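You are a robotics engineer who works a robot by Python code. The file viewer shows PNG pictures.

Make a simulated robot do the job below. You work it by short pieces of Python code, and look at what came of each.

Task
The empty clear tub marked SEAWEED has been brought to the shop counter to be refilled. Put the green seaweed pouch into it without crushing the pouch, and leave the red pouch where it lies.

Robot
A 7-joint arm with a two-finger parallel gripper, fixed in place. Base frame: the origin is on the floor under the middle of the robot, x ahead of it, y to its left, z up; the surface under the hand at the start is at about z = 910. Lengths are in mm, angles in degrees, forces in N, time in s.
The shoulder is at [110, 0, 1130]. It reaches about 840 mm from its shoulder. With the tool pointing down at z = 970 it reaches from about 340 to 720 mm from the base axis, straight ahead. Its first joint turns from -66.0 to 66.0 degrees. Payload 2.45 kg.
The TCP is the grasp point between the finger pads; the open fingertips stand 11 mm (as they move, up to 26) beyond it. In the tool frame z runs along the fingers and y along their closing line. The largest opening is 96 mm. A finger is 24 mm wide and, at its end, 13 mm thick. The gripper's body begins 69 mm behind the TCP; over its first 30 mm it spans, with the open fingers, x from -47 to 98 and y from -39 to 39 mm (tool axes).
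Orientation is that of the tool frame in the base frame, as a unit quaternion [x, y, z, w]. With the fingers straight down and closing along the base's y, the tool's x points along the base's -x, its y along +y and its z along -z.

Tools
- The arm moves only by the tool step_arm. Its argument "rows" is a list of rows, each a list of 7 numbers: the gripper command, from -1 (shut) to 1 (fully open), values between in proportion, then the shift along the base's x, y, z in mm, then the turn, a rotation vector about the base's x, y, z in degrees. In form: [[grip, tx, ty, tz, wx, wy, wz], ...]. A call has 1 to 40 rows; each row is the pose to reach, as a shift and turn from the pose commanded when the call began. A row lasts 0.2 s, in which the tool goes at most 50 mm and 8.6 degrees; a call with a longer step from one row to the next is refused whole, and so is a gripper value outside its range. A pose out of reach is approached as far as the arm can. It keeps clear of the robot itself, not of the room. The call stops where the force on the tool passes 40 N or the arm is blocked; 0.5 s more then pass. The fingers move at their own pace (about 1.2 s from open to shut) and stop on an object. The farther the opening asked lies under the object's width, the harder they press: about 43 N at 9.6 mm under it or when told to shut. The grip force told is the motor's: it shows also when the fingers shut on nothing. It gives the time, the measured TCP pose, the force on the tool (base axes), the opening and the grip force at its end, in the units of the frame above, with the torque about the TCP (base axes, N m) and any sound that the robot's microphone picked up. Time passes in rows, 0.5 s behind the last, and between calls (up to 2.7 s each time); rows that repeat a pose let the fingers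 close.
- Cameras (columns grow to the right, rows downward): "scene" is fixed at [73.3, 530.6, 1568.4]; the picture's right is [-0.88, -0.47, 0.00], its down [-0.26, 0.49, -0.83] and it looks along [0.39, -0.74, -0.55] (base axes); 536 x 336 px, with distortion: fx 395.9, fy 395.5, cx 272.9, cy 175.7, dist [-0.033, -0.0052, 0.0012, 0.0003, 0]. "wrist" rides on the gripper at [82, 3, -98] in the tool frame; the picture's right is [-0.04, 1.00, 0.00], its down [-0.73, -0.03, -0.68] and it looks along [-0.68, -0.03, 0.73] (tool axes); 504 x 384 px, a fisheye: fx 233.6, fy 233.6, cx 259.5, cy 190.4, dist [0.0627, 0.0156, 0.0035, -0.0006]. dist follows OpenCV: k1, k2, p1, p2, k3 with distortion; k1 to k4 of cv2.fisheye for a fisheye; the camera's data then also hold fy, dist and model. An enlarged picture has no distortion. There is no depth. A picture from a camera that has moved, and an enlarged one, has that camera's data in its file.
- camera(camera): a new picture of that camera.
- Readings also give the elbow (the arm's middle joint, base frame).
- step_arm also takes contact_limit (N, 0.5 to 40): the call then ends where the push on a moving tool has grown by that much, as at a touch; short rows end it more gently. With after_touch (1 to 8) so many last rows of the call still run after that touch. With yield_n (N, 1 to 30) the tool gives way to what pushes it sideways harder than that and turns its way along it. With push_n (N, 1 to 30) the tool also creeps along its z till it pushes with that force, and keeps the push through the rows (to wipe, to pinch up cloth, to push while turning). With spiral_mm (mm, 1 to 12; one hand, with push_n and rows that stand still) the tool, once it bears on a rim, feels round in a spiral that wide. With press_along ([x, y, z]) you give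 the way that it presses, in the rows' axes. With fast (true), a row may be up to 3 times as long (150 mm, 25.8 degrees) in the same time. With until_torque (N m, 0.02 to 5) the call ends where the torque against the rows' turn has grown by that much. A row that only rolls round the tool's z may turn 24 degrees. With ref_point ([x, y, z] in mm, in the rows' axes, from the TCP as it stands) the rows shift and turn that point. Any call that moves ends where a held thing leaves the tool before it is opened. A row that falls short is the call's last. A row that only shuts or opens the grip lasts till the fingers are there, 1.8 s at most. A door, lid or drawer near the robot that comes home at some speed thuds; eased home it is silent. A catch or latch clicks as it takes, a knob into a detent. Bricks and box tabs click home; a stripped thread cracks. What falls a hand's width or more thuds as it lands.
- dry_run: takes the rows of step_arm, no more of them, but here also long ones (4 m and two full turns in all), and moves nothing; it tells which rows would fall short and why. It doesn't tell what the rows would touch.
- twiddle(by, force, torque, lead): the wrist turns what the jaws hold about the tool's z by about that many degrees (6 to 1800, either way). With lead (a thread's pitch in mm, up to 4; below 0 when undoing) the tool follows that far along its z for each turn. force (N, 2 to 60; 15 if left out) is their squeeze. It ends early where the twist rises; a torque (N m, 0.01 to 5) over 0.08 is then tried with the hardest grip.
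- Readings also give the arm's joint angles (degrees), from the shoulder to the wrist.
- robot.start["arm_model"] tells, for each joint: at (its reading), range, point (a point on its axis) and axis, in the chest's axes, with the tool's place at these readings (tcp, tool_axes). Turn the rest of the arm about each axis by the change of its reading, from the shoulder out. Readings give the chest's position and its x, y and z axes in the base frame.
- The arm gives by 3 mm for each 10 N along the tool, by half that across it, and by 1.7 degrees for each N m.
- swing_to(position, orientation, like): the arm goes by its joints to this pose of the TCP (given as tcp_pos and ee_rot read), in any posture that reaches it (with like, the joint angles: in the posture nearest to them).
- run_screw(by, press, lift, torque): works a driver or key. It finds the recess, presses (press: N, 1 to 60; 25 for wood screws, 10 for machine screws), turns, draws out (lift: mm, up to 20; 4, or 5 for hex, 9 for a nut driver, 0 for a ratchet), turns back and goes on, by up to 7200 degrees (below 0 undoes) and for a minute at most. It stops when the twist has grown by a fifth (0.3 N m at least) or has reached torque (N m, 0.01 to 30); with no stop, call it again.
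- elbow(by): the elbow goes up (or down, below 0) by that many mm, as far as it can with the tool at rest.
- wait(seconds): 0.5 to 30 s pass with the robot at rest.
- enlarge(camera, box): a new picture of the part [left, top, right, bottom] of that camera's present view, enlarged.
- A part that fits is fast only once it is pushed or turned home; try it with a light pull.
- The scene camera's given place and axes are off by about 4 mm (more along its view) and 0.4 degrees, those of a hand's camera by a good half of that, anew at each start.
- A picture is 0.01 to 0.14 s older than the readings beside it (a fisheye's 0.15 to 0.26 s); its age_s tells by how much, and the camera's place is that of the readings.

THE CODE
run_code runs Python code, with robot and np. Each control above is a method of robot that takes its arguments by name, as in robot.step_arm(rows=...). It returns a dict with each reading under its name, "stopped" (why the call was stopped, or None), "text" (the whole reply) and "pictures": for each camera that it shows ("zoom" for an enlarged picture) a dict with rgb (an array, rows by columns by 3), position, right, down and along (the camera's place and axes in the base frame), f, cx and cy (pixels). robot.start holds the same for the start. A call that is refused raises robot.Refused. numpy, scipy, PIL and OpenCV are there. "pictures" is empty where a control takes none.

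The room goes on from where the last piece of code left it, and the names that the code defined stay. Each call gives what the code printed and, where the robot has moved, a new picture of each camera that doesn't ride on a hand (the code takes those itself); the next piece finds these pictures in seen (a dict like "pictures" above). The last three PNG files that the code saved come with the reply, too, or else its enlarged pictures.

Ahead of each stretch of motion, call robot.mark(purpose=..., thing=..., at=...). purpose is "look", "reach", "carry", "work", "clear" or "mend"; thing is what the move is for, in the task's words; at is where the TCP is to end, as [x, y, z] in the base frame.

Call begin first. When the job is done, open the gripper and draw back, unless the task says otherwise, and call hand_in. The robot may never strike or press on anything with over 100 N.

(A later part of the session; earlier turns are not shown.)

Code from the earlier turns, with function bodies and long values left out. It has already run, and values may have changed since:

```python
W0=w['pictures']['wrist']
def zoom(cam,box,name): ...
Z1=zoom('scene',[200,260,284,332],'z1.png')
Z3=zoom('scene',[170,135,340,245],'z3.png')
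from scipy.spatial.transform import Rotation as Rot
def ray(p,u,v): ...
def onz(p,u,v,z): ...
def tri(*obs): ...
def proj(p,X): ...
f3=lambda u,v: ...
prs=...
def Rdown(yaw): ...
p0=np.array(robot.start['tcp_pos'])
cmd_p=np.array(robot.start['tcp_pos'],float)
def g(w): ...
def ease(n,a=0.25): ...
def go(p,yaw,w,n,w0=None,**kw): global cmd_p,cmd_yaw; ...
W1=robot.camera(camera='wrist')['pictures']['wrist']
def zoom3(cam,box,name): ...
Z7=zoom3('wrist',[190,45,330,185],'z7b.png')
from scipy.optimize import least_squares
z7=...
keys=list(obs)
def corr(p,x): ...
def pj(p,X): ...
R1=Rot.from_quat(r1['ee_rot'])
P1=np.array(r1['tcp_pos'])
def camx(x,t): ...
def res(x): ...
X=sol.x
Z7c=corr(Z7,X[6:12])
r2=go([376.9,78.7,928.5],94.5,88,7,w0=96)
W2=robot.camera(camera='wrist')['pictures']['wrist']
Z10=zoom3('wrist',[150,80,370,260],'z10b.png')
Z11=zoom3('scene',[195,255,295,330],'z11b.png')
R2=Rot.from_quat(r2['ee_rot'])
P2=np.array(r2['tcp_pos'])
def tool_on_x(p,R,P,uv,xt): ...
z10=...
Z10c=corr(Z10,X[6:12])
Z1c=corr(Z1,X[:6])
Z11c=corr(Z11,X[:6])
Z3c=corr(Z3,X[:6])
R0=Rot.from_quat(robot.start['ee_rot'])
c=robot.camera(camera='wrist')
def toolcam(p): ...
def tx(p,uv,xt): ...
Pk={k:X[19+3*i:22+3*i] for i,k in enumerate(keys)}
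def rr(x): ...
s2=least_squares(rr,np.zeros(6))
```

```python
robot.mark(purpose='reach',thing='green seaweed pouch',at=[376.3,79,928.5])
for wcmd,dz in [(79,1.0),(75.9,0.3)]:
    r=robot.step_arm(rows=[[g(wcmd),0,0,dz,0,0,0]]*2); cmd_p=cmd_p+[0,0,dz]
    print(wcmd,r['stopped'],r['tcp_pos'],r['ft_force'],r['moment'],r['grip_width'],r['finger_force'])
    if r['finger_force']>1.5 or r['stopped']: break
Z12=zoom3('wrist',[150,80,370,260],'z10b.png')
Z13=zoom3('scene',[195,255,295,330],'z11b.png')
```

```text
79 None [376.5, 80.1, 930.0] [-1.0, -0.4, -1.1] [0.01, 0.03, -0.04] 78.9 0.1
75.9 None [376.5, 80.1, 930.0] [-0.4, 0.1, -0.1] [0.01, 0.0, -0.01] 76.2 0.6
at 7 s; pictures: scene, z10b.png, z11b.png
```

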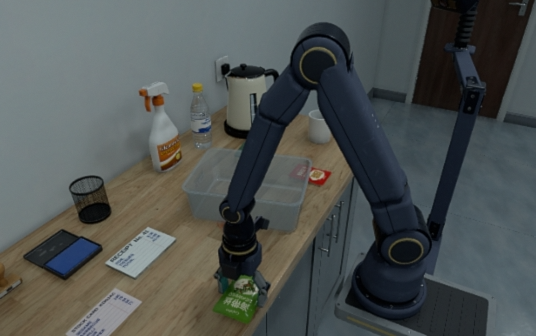

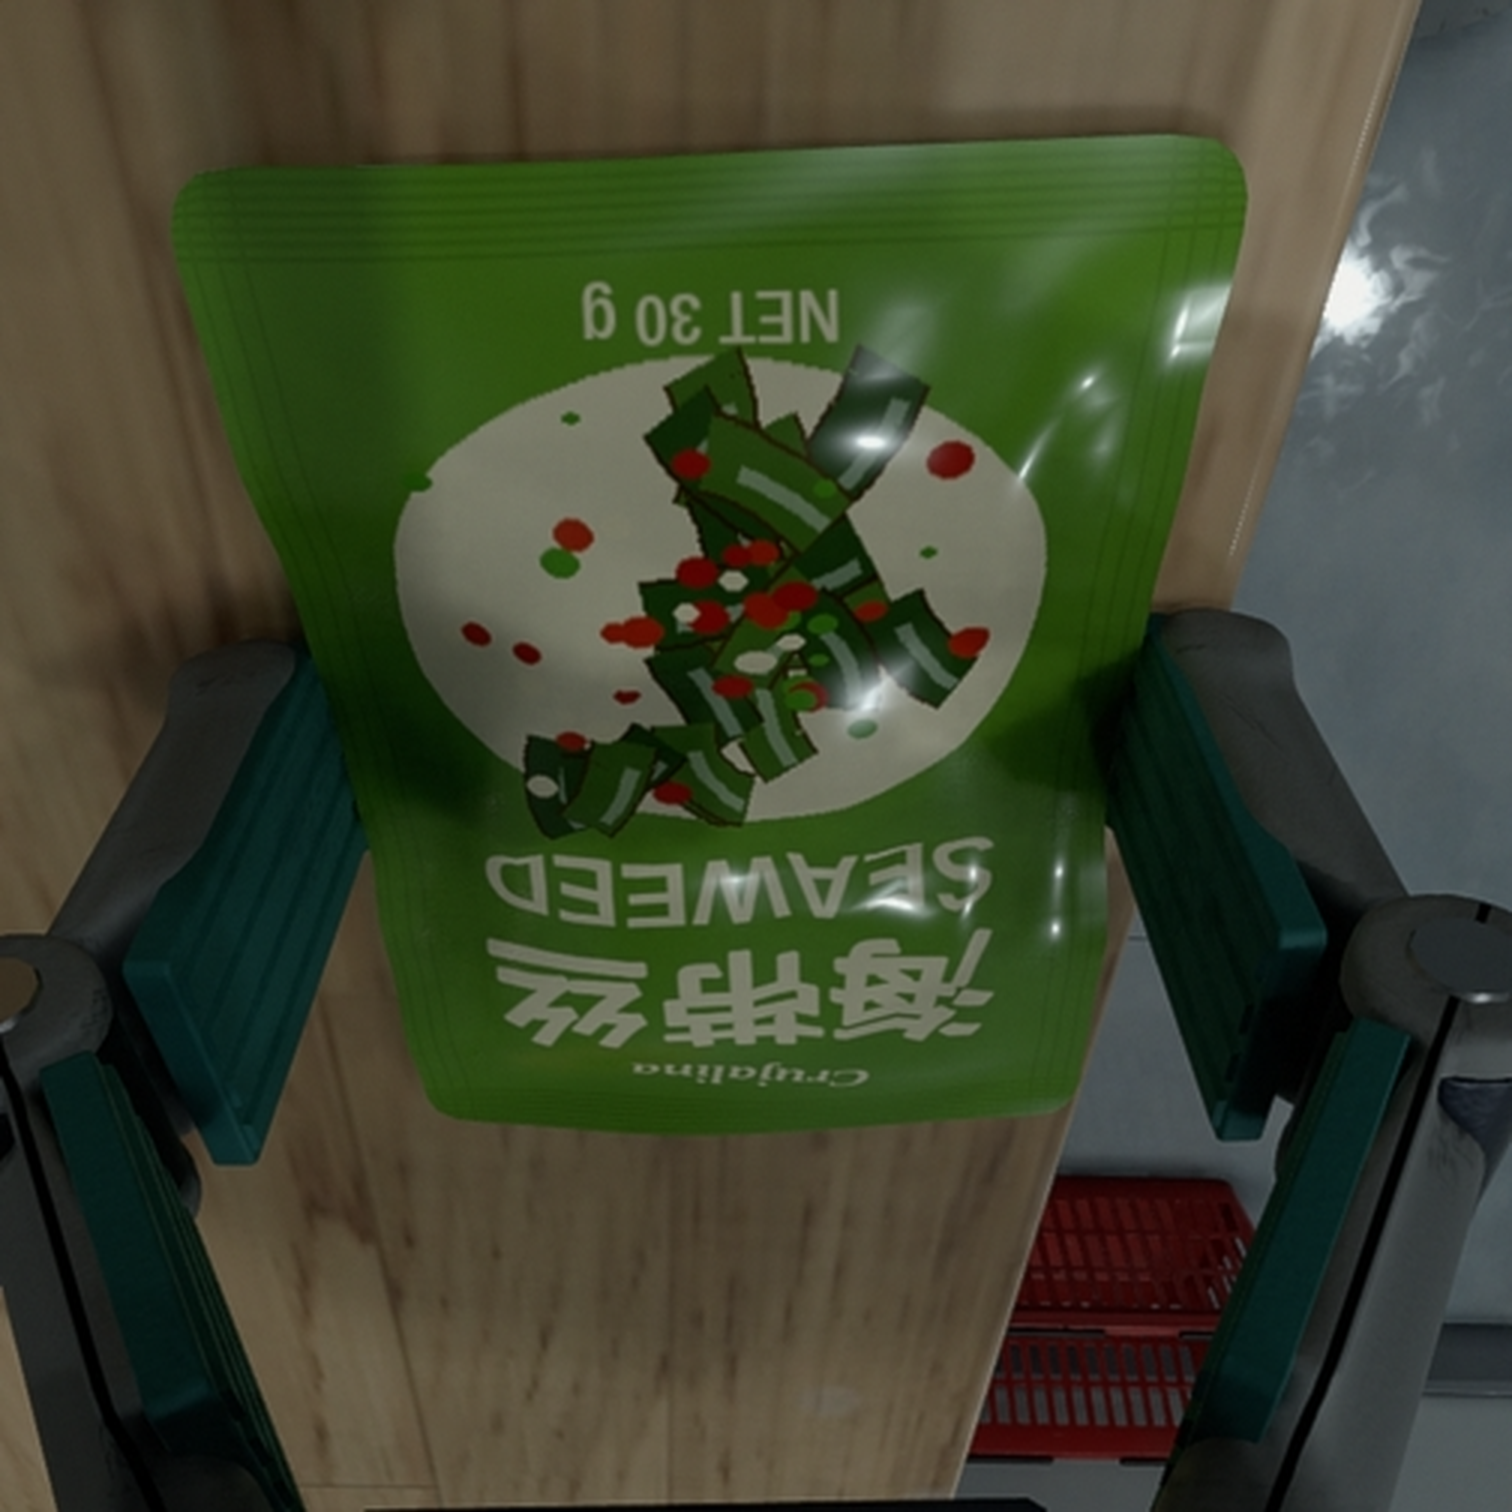

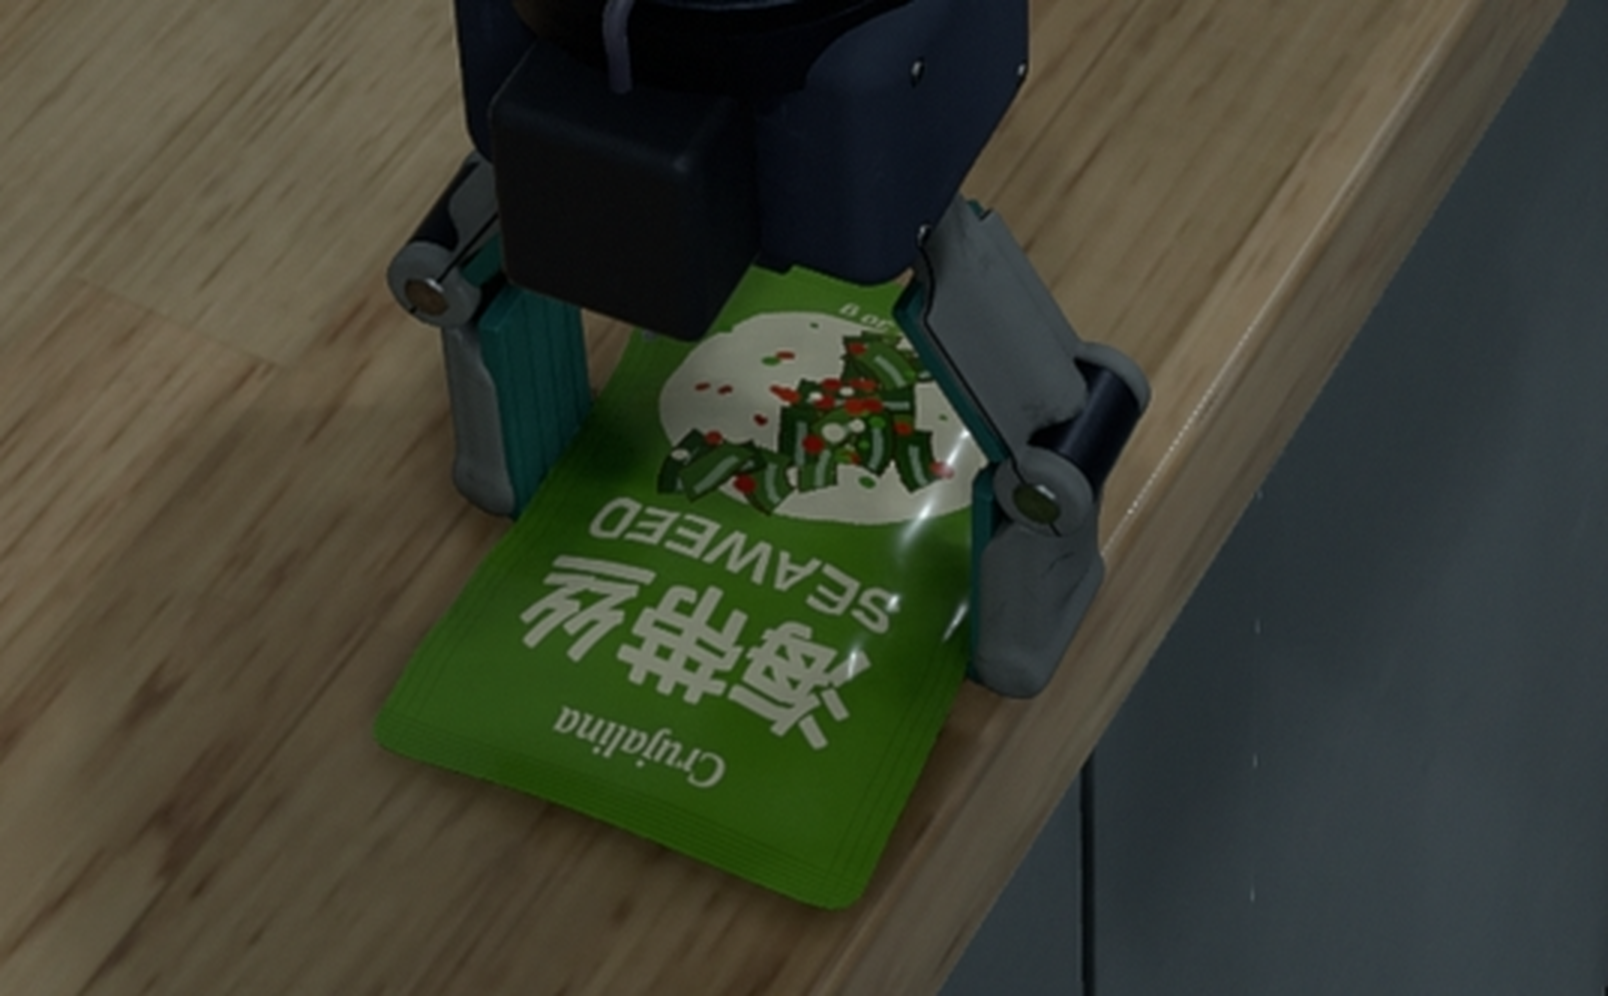

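```python
wcmd=72.5; dz=0.5
r=robot.step_arm(rows=[[g(wcmd),0,0,dz,0,0,0]]*2); cmd_p=cmd_p+[0,0,dz]
print(wcmd,r['stopped'],r['tcp_pos'],r['ft_force'],r['moment'],r['grip_width'],r['finger_force'])
Z12=zoom3('wrist',[150,80,370,260],'z10b.png')
Z13=zoom3('scene',[195,255,295,330],'z11b.png')
```

```text
72.5 None [375.3, 80.1, 929.1] [-0.1, -0.3, 1.6] [0.01, 0.02, 0.0] 70.0 1.0
at 8 s; pictures: scene, z10b.png, z11b.png
```

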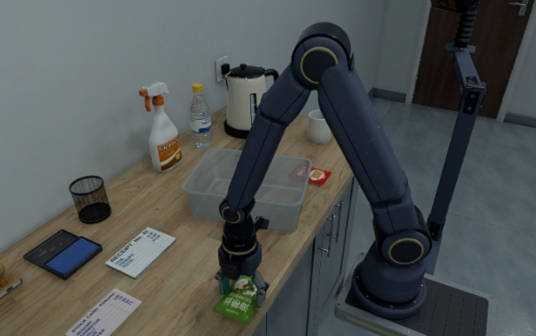

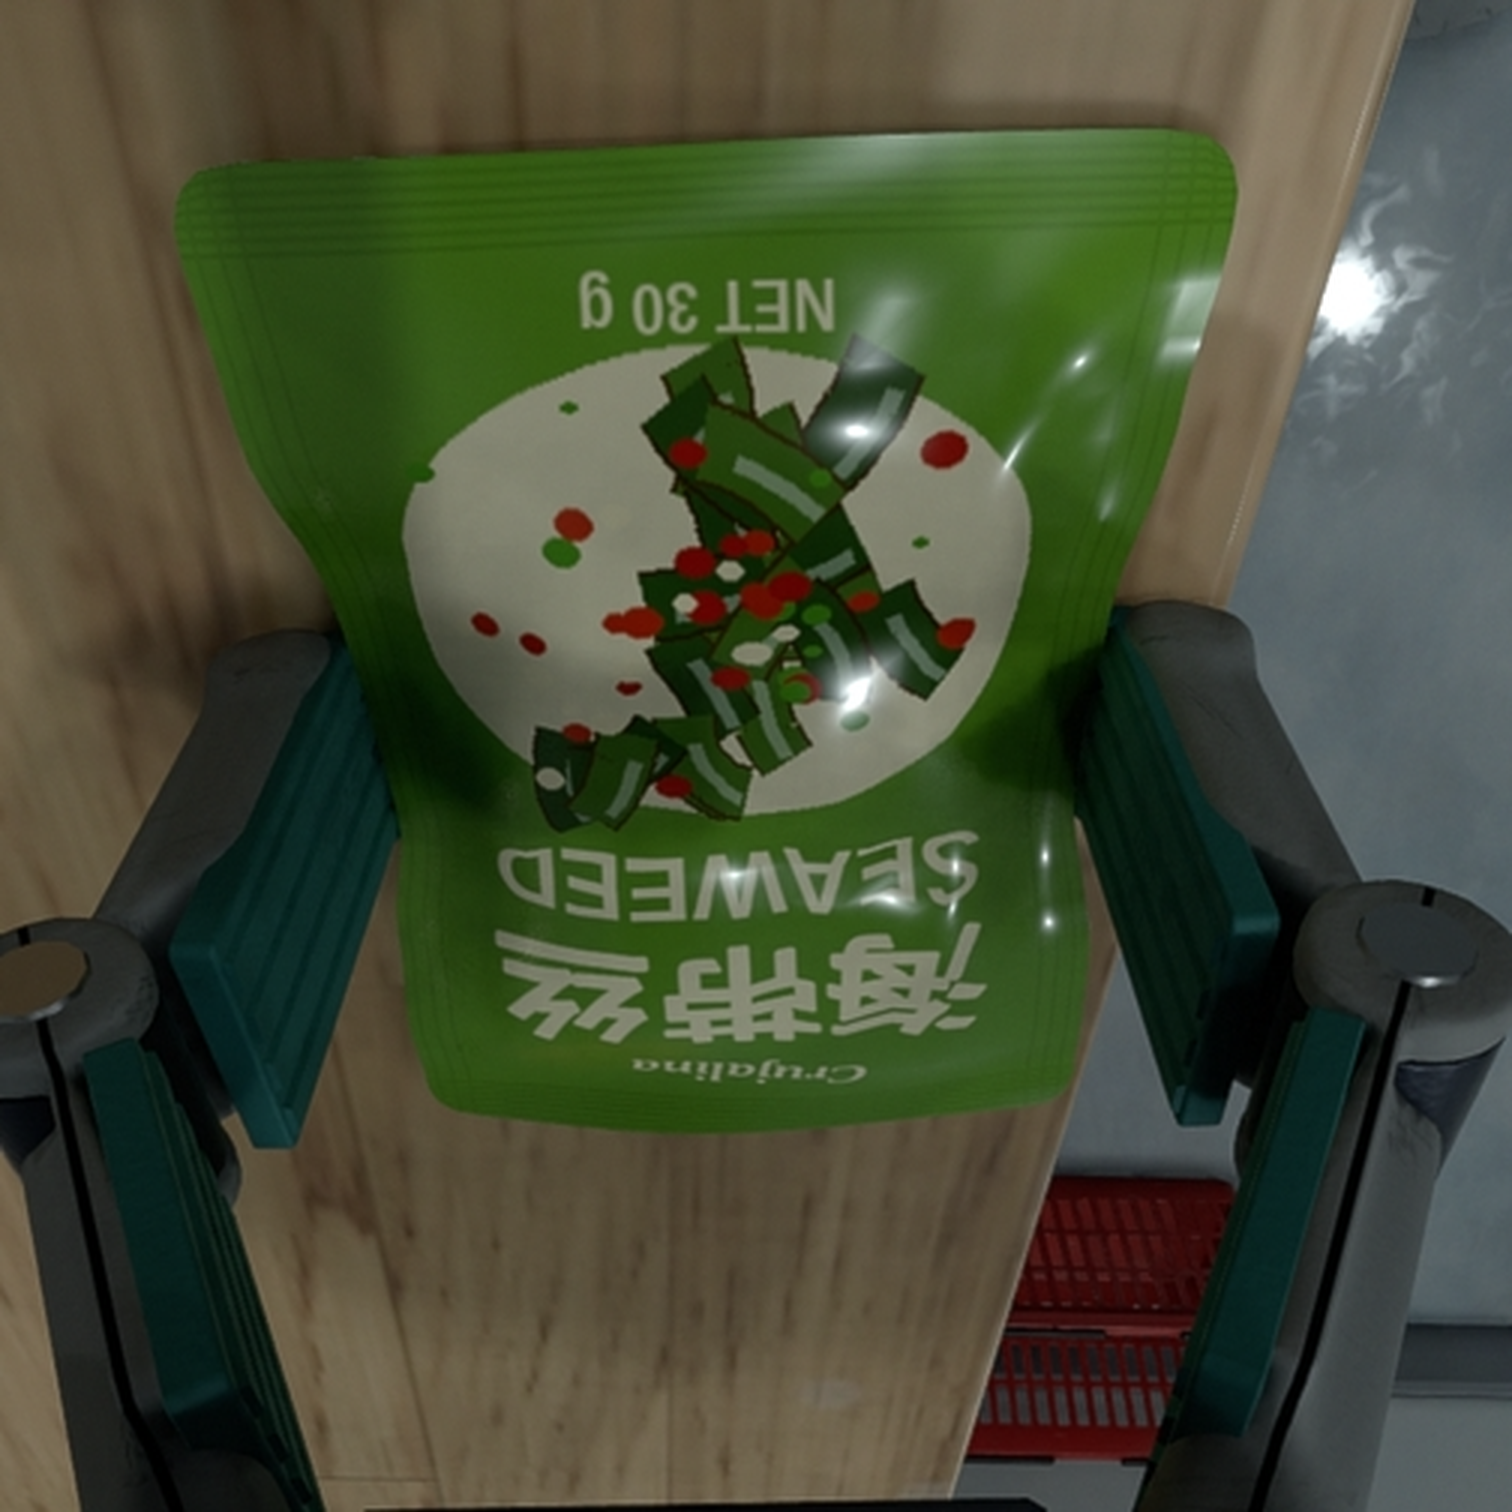

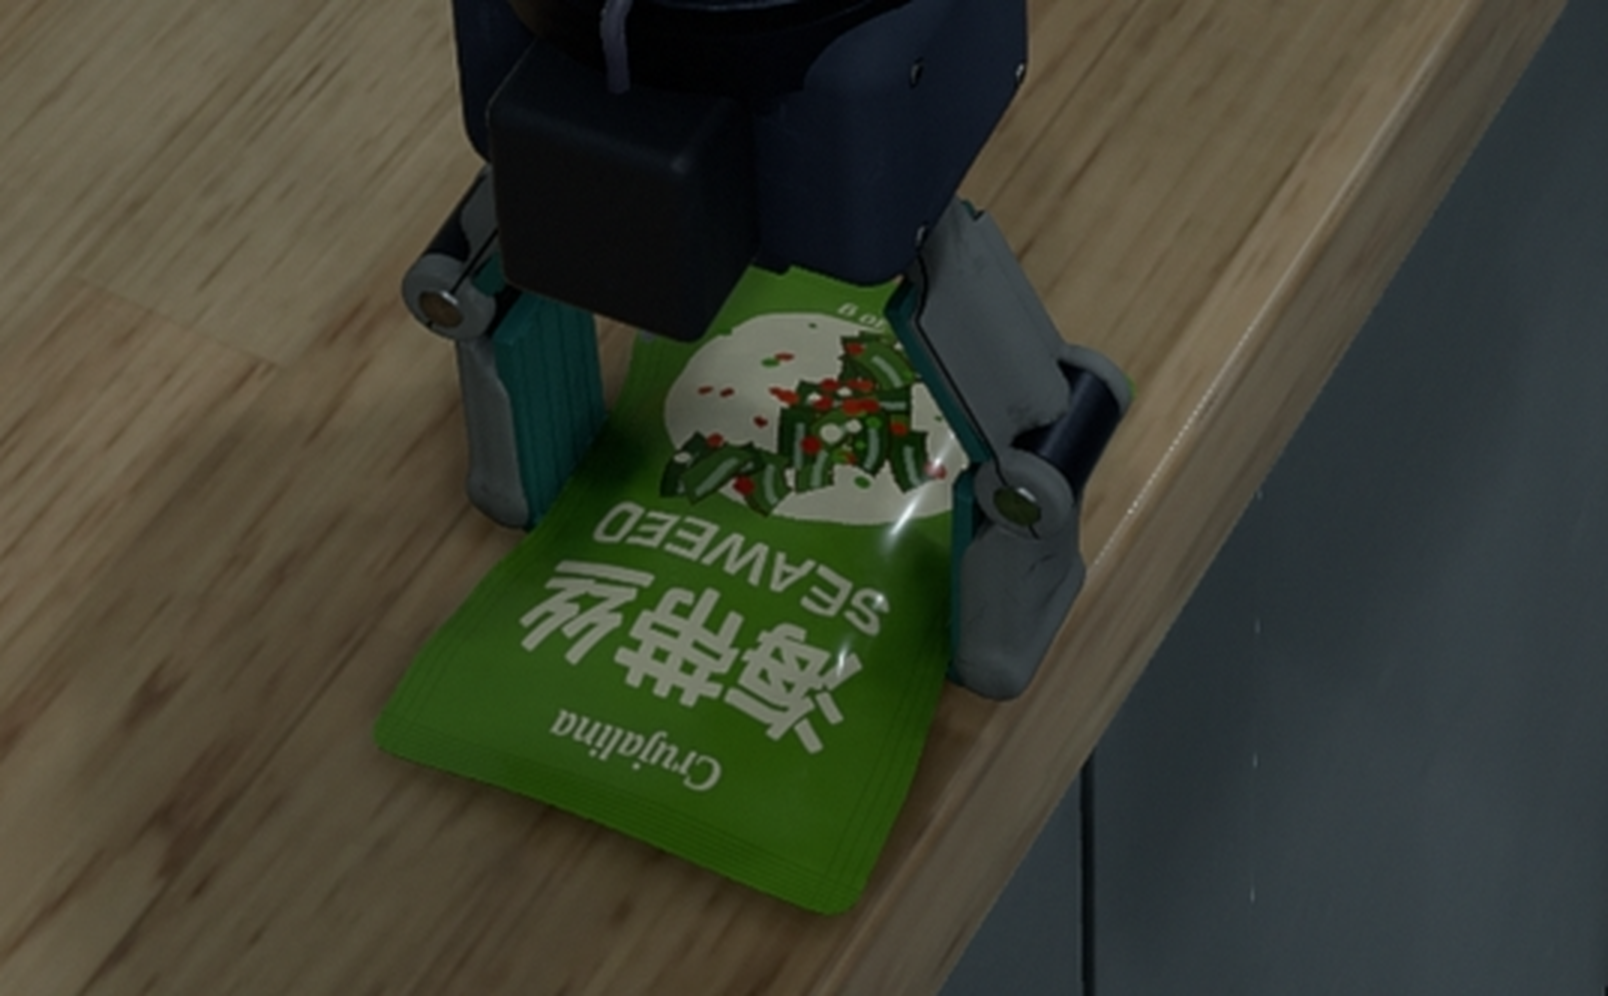

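```python
robot.mark(purpose='carry',thing='green seaweed pouch',at=[530,-197,934])
r=go(cmd_p+[6,-2,30],94.5,wcmd,5)
Z12=zoom3('wrist',[150,80,370,260],'z10b.png')
Z13=zoom3('scene',[190,240,295,325],'z11b.png')
```

```text
time_s: 9.8
tcp_pos: [380.8, 76.5, 961.1]
ee_rot: [0.734, -0.679, -0.001, 0.0]
ft_force: [0.3, -0.4, -1.0]
moment: [0.03, 0.01, 0.0]
grip_width: 73.3
finger_force: 0.0
joint angles: [-25.5, 17.3, -10.9, 135.8, 7.2, 27.4, -85.8]
elbow: [222.5, 48.8, 1428.6]
joints allow a turn about the tool's z of: [290.0, -160.0]
chest position: [109.8, 0.6, 1129.6]
chest axes: [[1.0, 0.0, 0.0], [0.0, 1.0, 0.0], [0.0, 0.0, 1.0]]
at 10 s; pictures: scene, z10b.png, z11b.png
```

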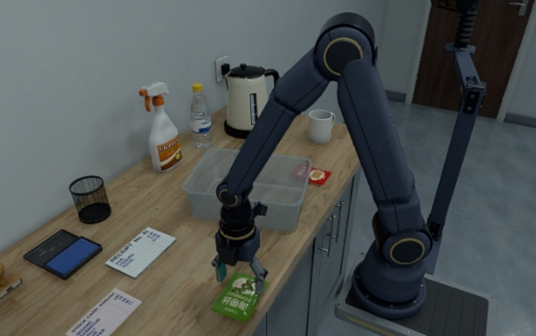

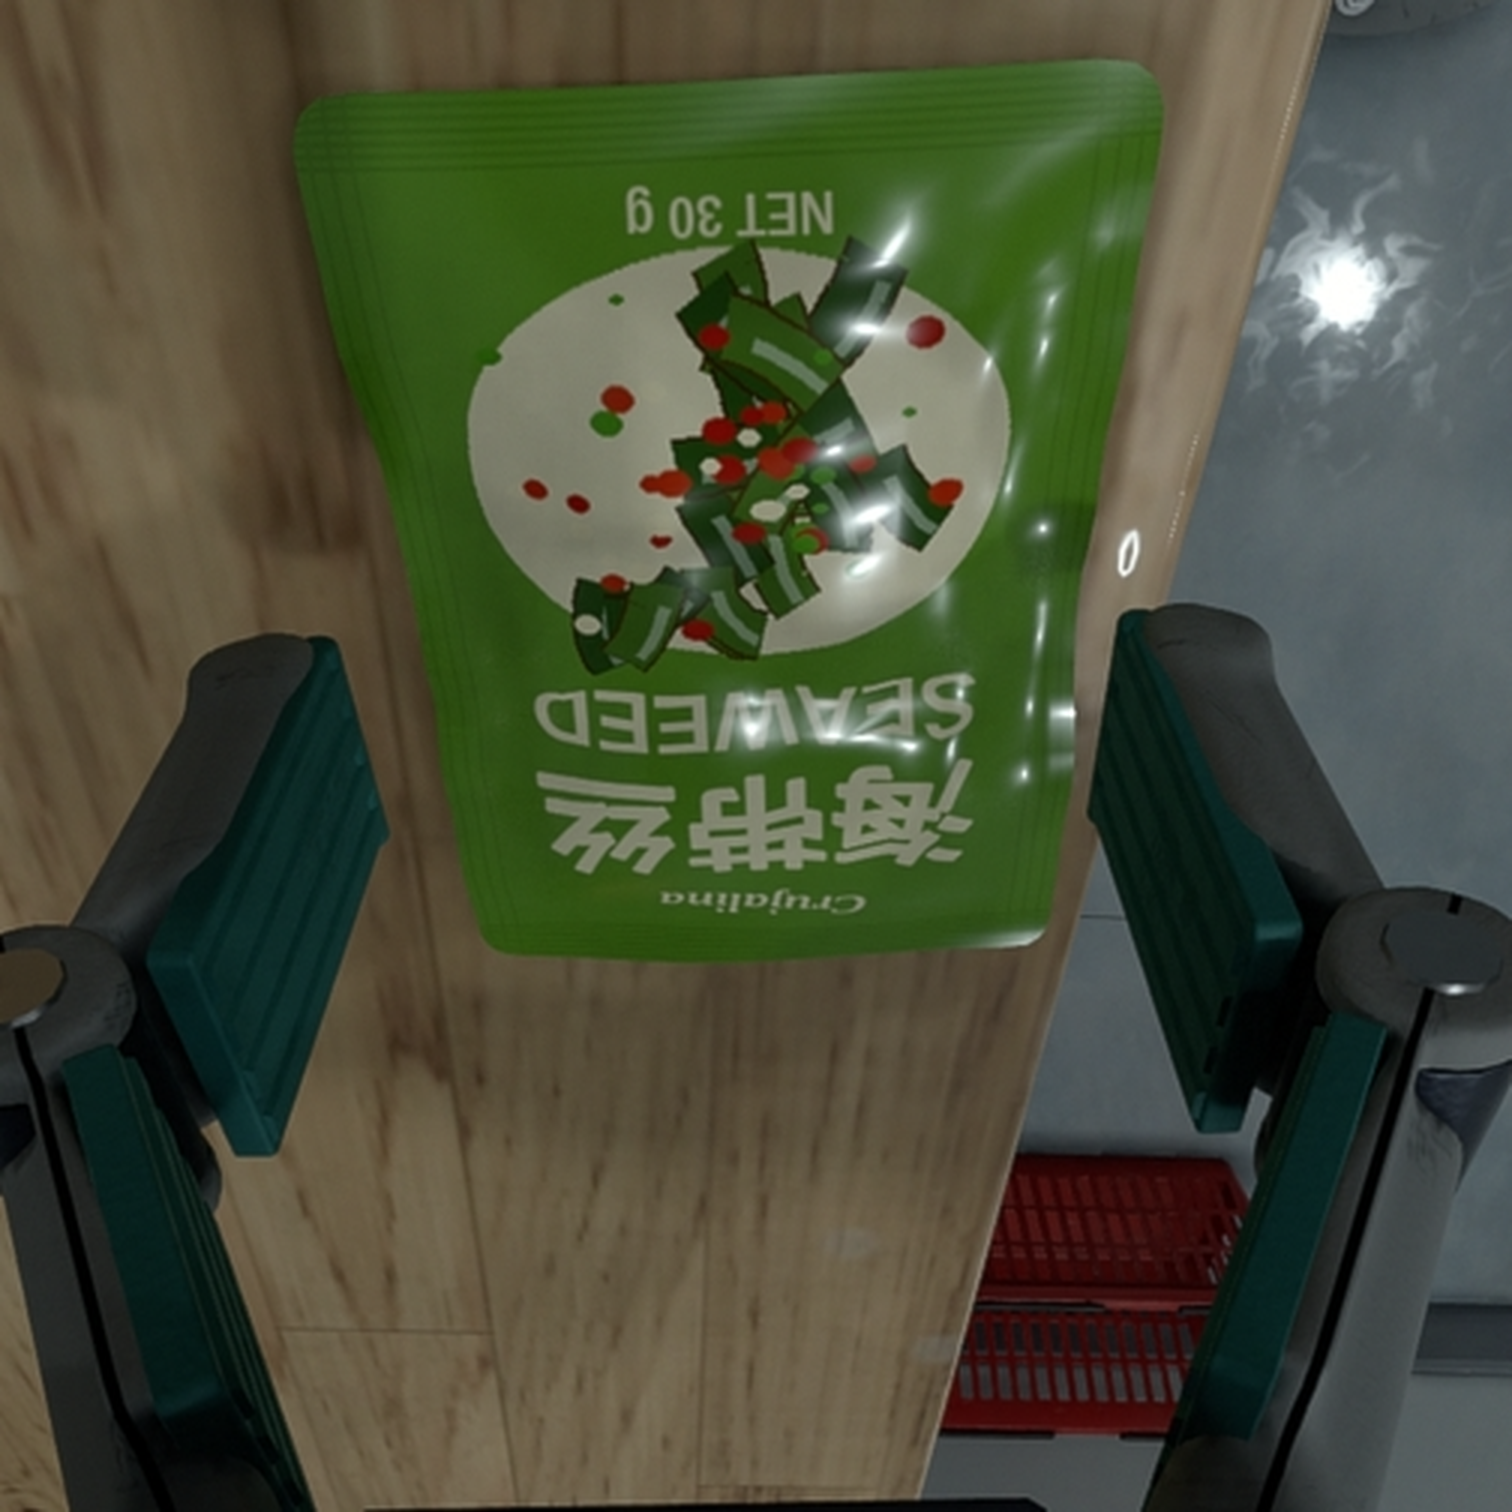

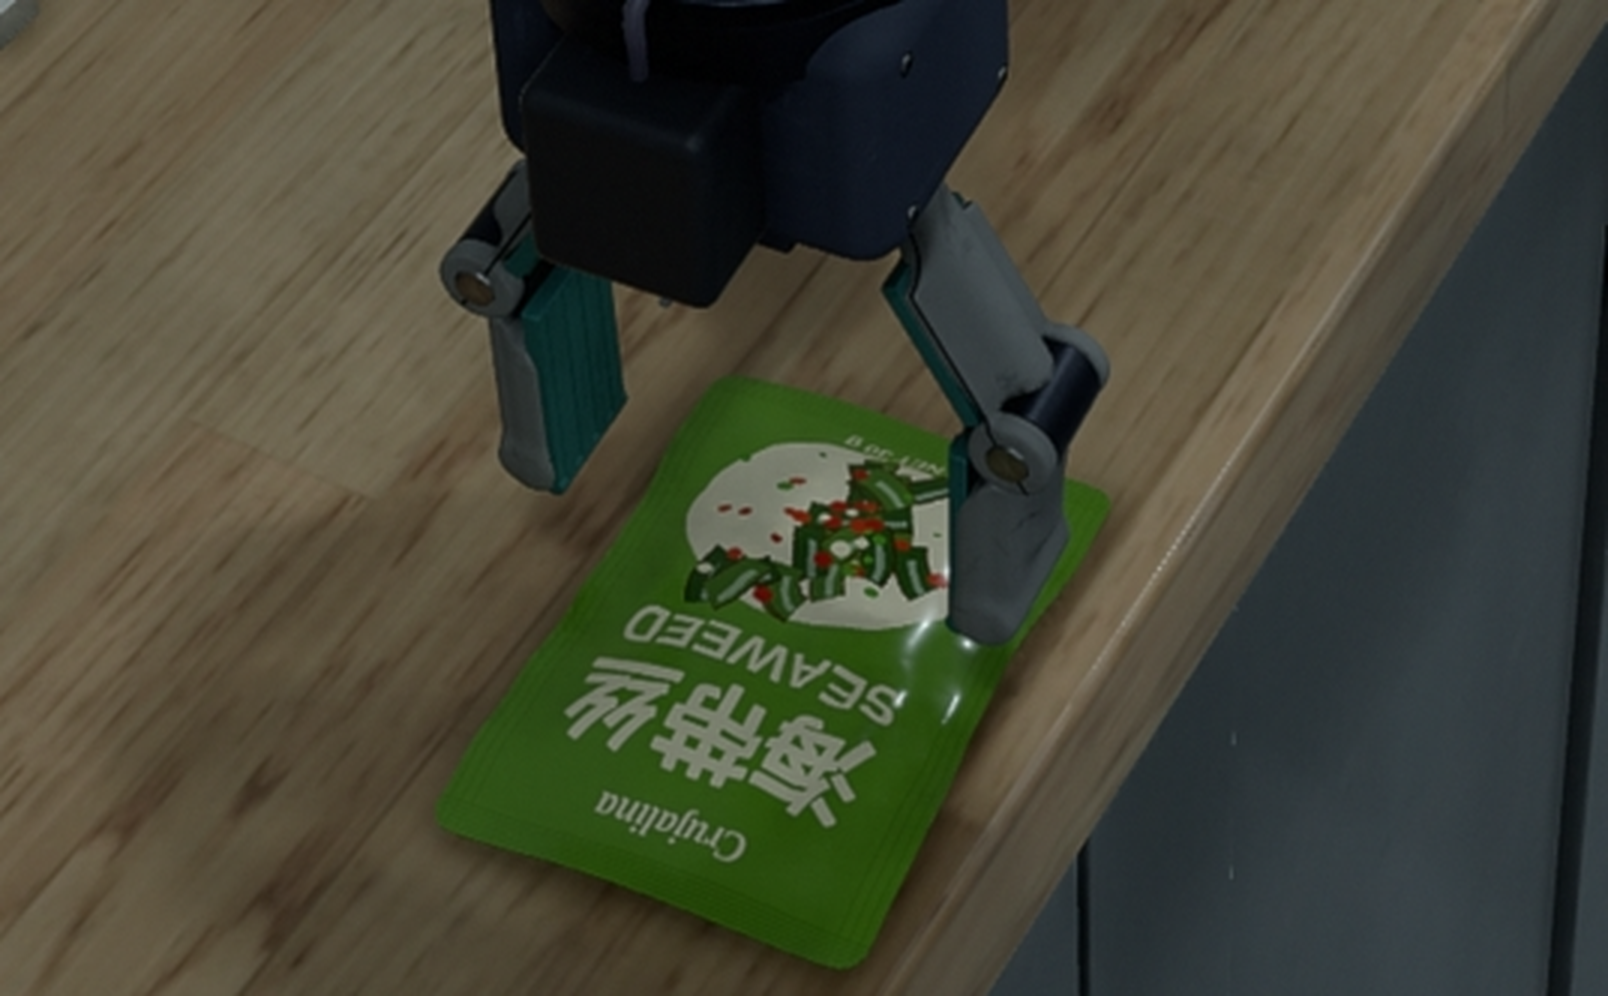

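```python
Z12c=corr(Z12,X[6:12]); Z13c=corr(Z13,X[:6])
print('tcp from cam',Z12['position']-Rot.from_quat(r['ee_rot']).apply([82,3,-98]),cmd_p)
for k,a,b in [('r6',(697,630),(763,594)),('w',(767,510),(841,548)),('r4',(535,489),(725,508)),('w2',(587,624),(705,568)),('r7',(617,399),(797,481)),('c1',(283,97),(720,370)),('c2',(1170,57),(1118,492)),('c3',(1043,945),(858,976)),('c4',(487,953),(431,824))]:
    print(k,tri((Z12c,*f3(*a)),(Z13c,*f3(*b))),Pk[k])
Rn=Rot.from_quat(r['ee_rot']); Pn=Z12['position']-Rn.apply([82,3,-98])
for uv in [(296,150),(335,340),(382,470),(405,570),(432,690),(452,800),(478,920),(1163,110),(1130,320),(1098,490),(1078,600),(1074,720),(1062,830),(1048,915)]:
    q=onz(Z12c,*f3(*uv),915); print(uv,q,Rn.inv().apply(q-Pn))
```

```text
tcp from cam [381.37  77.92 961.52] [382.9  76.7 960.3]
r6 (array([383.8 ,  81.34, 922.53]), [np.float64(0.6), np.float64(0.6)]) [381.73  79.39 919.72]
w (array([376.7 ,  66.41, 922.9 ]), [np.float64(0.5), np.float64(0.5)]) [374.66  64.62 920.22]
r4 (array([401.16,  66.29, 920.26]), [np.float64(0.5), np.float64(0.5)]) [398.76  64.44 918.28]
w2 (array([396.02,  81.08, 922.43]), [np.float64(0.6), np.float64(0.6)]) [393.76  79.05 919.95]
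r7 (array([392.26,  55.78, 921.46]), [np.float64(0.4), np.float64(0.4)]) [389.81  54.03 919.58]
c1 (array([423.61,  32.37, 911.95]), [np.float64(0.0), np.float64(0.0)]) [420.98  30.55 912.99]
c2 (array([342.43,  25.5 , 914.38]), [np.float64(0.2), np.float64(0.2)]) [340.35  24.07 914.28]
c3 (array([333.15, 135.97, 914.55]), [np.float64(1.5), np.float64(1.5)]) [331.5  133.76 914.2 ]
c4 (array([413.28, 142.38, 912.71]), [np.float64(1.3), np.float64(1.3)]) [411.4  140.07 914.  ]
(296, 150) [422.37  36.03 915.  ] [ 45.01 -37.68  46.4 ]
(335, 340) [421.6   53.61 915.  ] [ 27.43 -38.28  46.42]
(382, 470) [418.79  67.51 915.  ] [ 13.35 -36.56  46.45]
(405, 570) [417.86  79.57 915.  ] [  1.26 -36.57  46.47]
(432, 690) [416.68  95.87 915.  ] [-15.08 -36.66  46.49]
(452, 800) [416.07 112.92 915.  ] [-32.13 -37.38  46.51]
(478, 920) [414.71 134.32 915.  ] [-53.57 -37.68  46.54]
(1163, 110) [342.38  29.72 915.  ] [45.09 42.55 46.51]
(1130, 320) [341.28  48.64 915.  ] [26.14 42.18 46.54]
(1098, 490) [340.79  66.95 915.  ] [ 7.85 41.25 46.56]
(1078, 600) [340.35  80.6  915.  ] [-5.8  40.63 46.58]
(1074, 720) [337.58  97.4  915.  ] [-22.76  42.08  46.61]
(1062, 830) [335.79 115.04 915.  ] [-40.49  42.49  46.63]
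(1048, 915) [334.89 130.44 915.  ] [-55.91  42.19  46.66]
at 10 s; pictures: none, as the robot has not moved
```

```python
robot.mark(purpose='mend',thing='green seaweed pouch',at=[379,81,932])
r=go([379.4,80.8,927.0],94.5,87,6)
ws=[83,79,75,71.5,68,64.5,61,61]; zs=[927,927,927.3,928.4,929.4,930.2,931,931.8]
r=robot.step_arm(rows=[[g(w_),0,0,z_-927.0,0,0,0] for w_,z_ in zip(ws,zs)]); cmd_p[2]=zs[-1]
print(r['text'])
Z12=zoom3('wrist',[150,80,370,260],'z10b.png')
Z13=zoom3('scene',[195,255,295,330],'z11b.png')
```

```text
time_s: 11.4
tcp_pos: [377.7, 79.8, 928.0]
ee_rot: [0.734, -0.679, -0.001, 0.0]
ft_force: [0.3, 0.9, 0.1]
moment: [-0.01, -0.01, 0.01]
grip_width: 86.8
finger_force: 0.1
joint angles: [-23.8, 23.6, -8.1, 136.9, 9.7, 20.0, -87.3]
elbow: [249.3, 59.4, 1411.2]
joints allow a turn about the tool's z of: [300.0, -160.0]
chest position: [109.8, 0.6, 1129.6]
chest axes: [[1.0, 0.0, 0.0], [0.0, 1.0, 0.0], [0.0, 0.0, 1.0]]
time_s: 19.0
tcp_pos: [377.7, 80.3, 932.6]
ee_rot: [0.735, -0.678, 0.0, 0.0]
ft_force: [-0.7, 0.1, 3.7]
moment: [0.0, 0.02, -0.02]
grip_width: 60.9
finger_force: 1.1
joint angles: [-24.5, 22.6, -8.6, 136.8, 9.2, 21.0, -86.6]
elbow: [247.5, 59.1, 1416.0]
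joints allow a turn about the tool's z of: [300.0, -160.0]
chest position: [109.8, 0.6, 1129.6]
chest axes: [[1.0, 0.0, 0.0], [0.0, 1.0, 0.0], [0.0, 0.0, 1.0]]
at 19 s; pictures: scene, z10b.png, z11b.png
```

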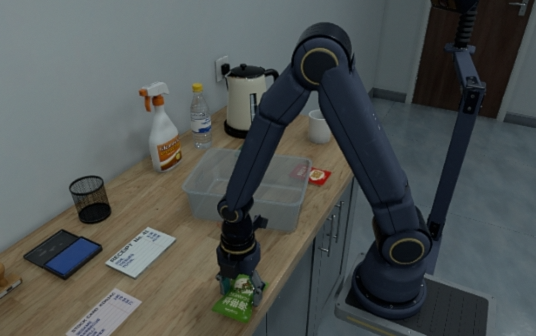

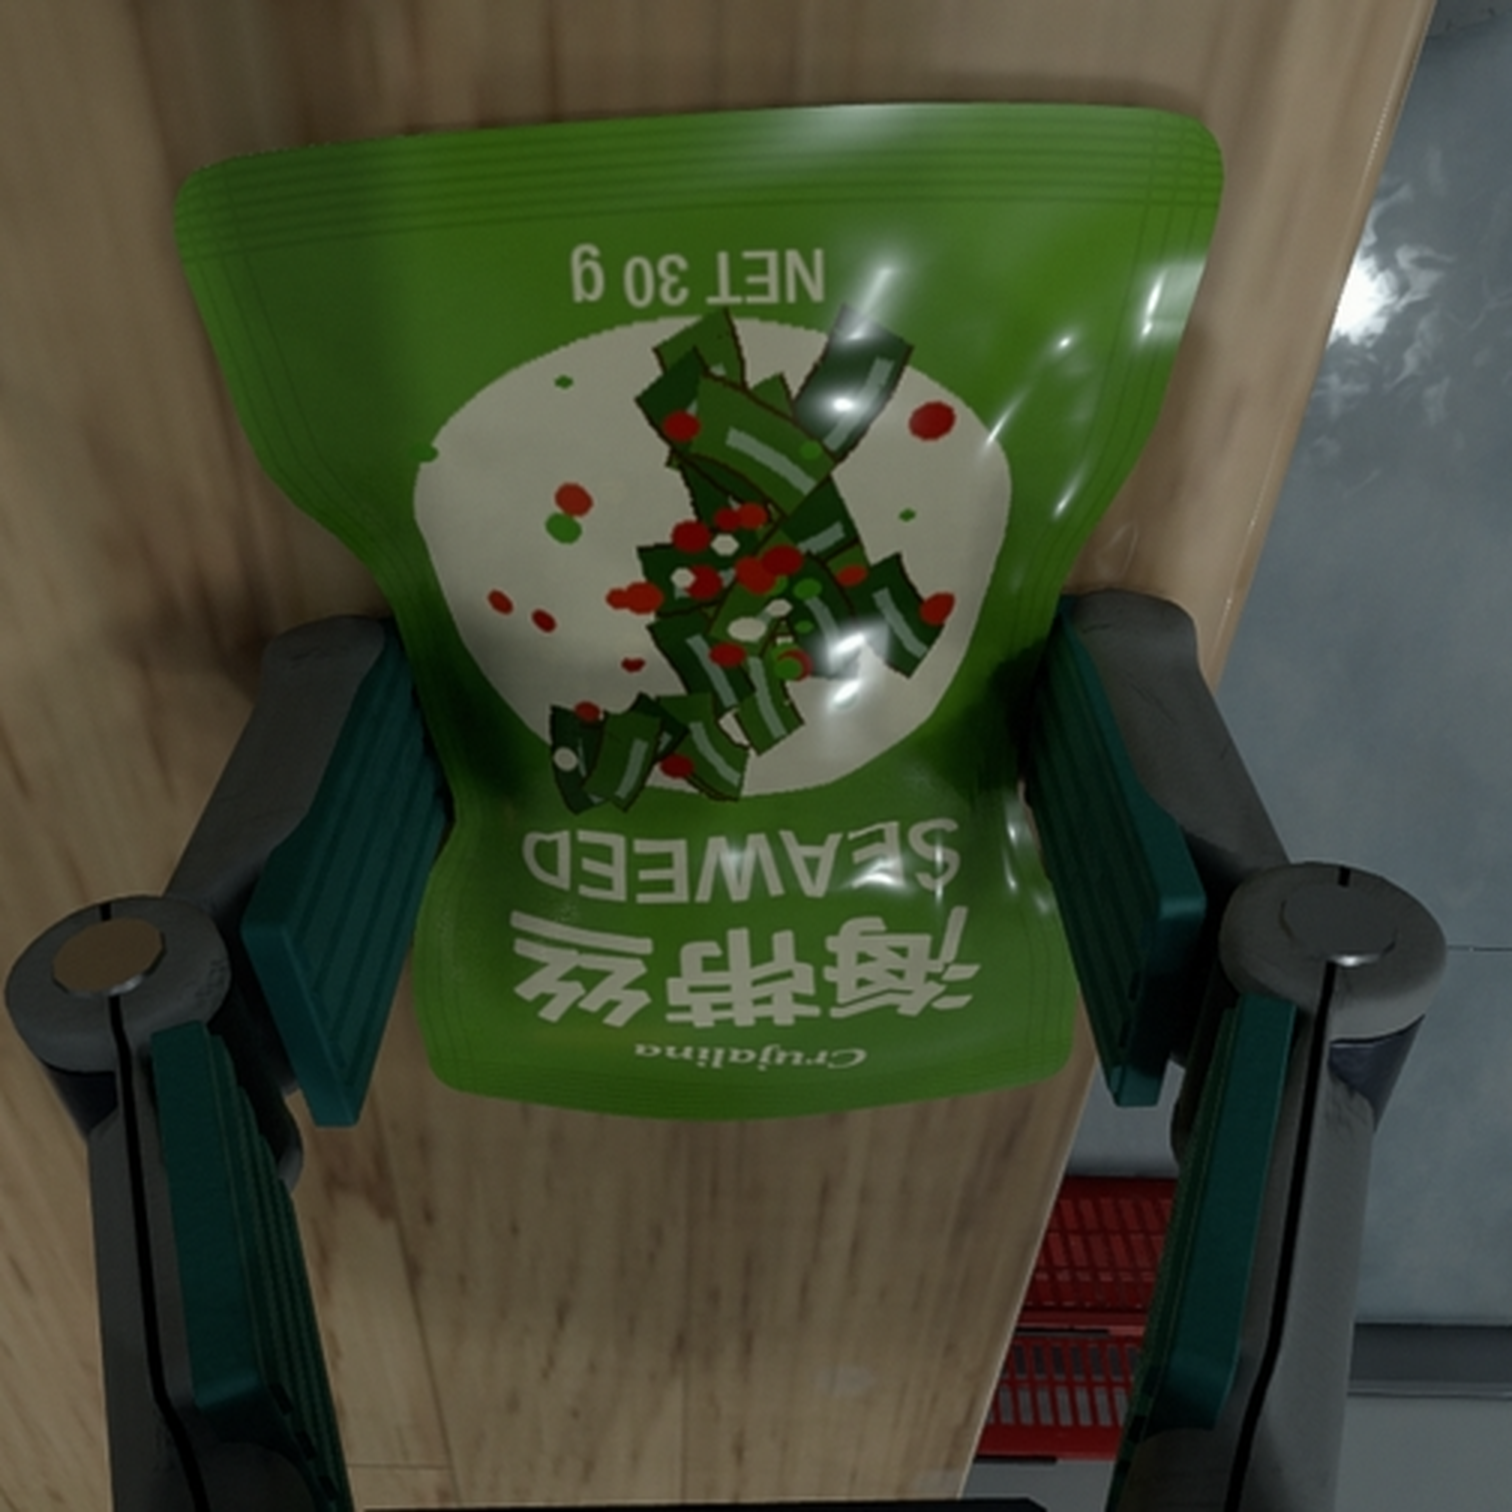

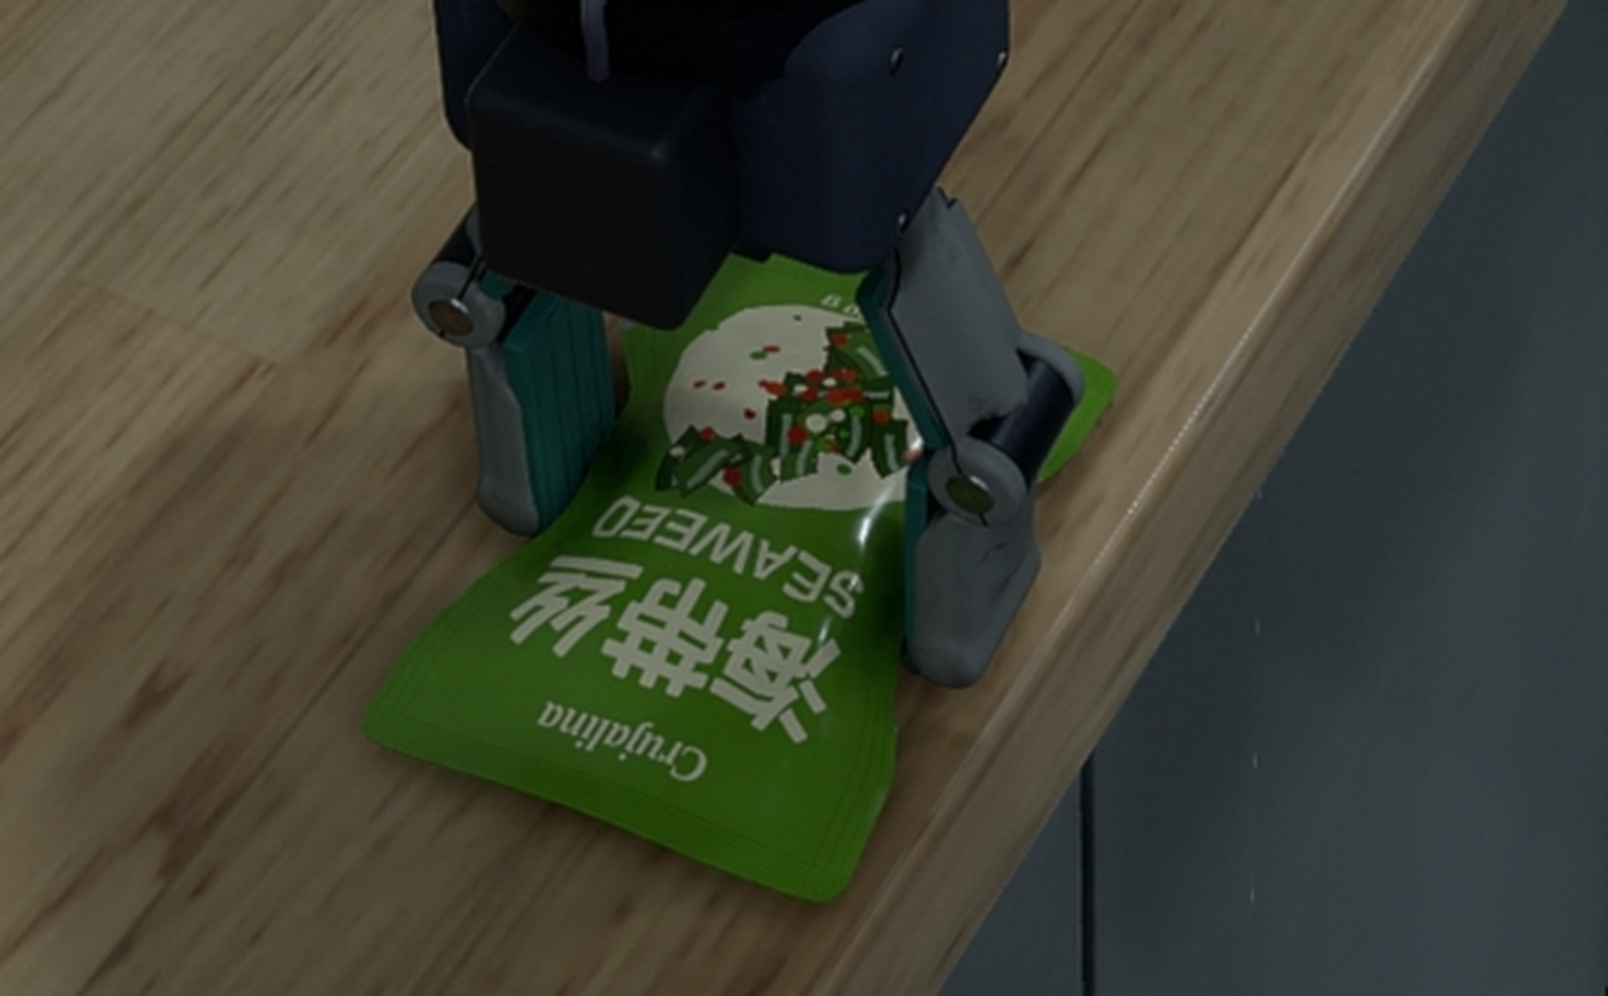

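```python
wcmd=61
robot.mark(purpose='carry',thing='green seaweed pouch',at=[530,-197,937])
r=go(cmd_p+[5,-2,25],94.5,wcmd,5)
Z12=zoom3('wrist',[150,80,370,260],'z10b.png')
Z13=zoom3('scene',[190,245,295,325],'z11b.png')
```

```text
time_s: 20.3
tcp_pos: [382.4, 80.3, 957.9]
ee_rot: [0.735, -0.678, 0.0, 0.0]
ft_force: [0.1, -0.6, 0.4]
moment: [-0.02, -0.03, -0.01]
grip_width: 60.2
finger_force: 0.0
joint angles: [-25.4, 18.2, -10.2, 135.6, 7.0, 26.6, -85.1]
elbow: [226.6, 50.3, 1427.6]
joints allow a turn about the tool's z of: [290.0, -160.0]
chest position: [109.8, 0.6, 1129.6]
chest axes: [[1.0, 0.0, 0.0], [0.0, 1.0, 0.0], [0.0, 0.0, 1.0]]
at 20 s; pictures: scene, z10b.png, z11b.png
```

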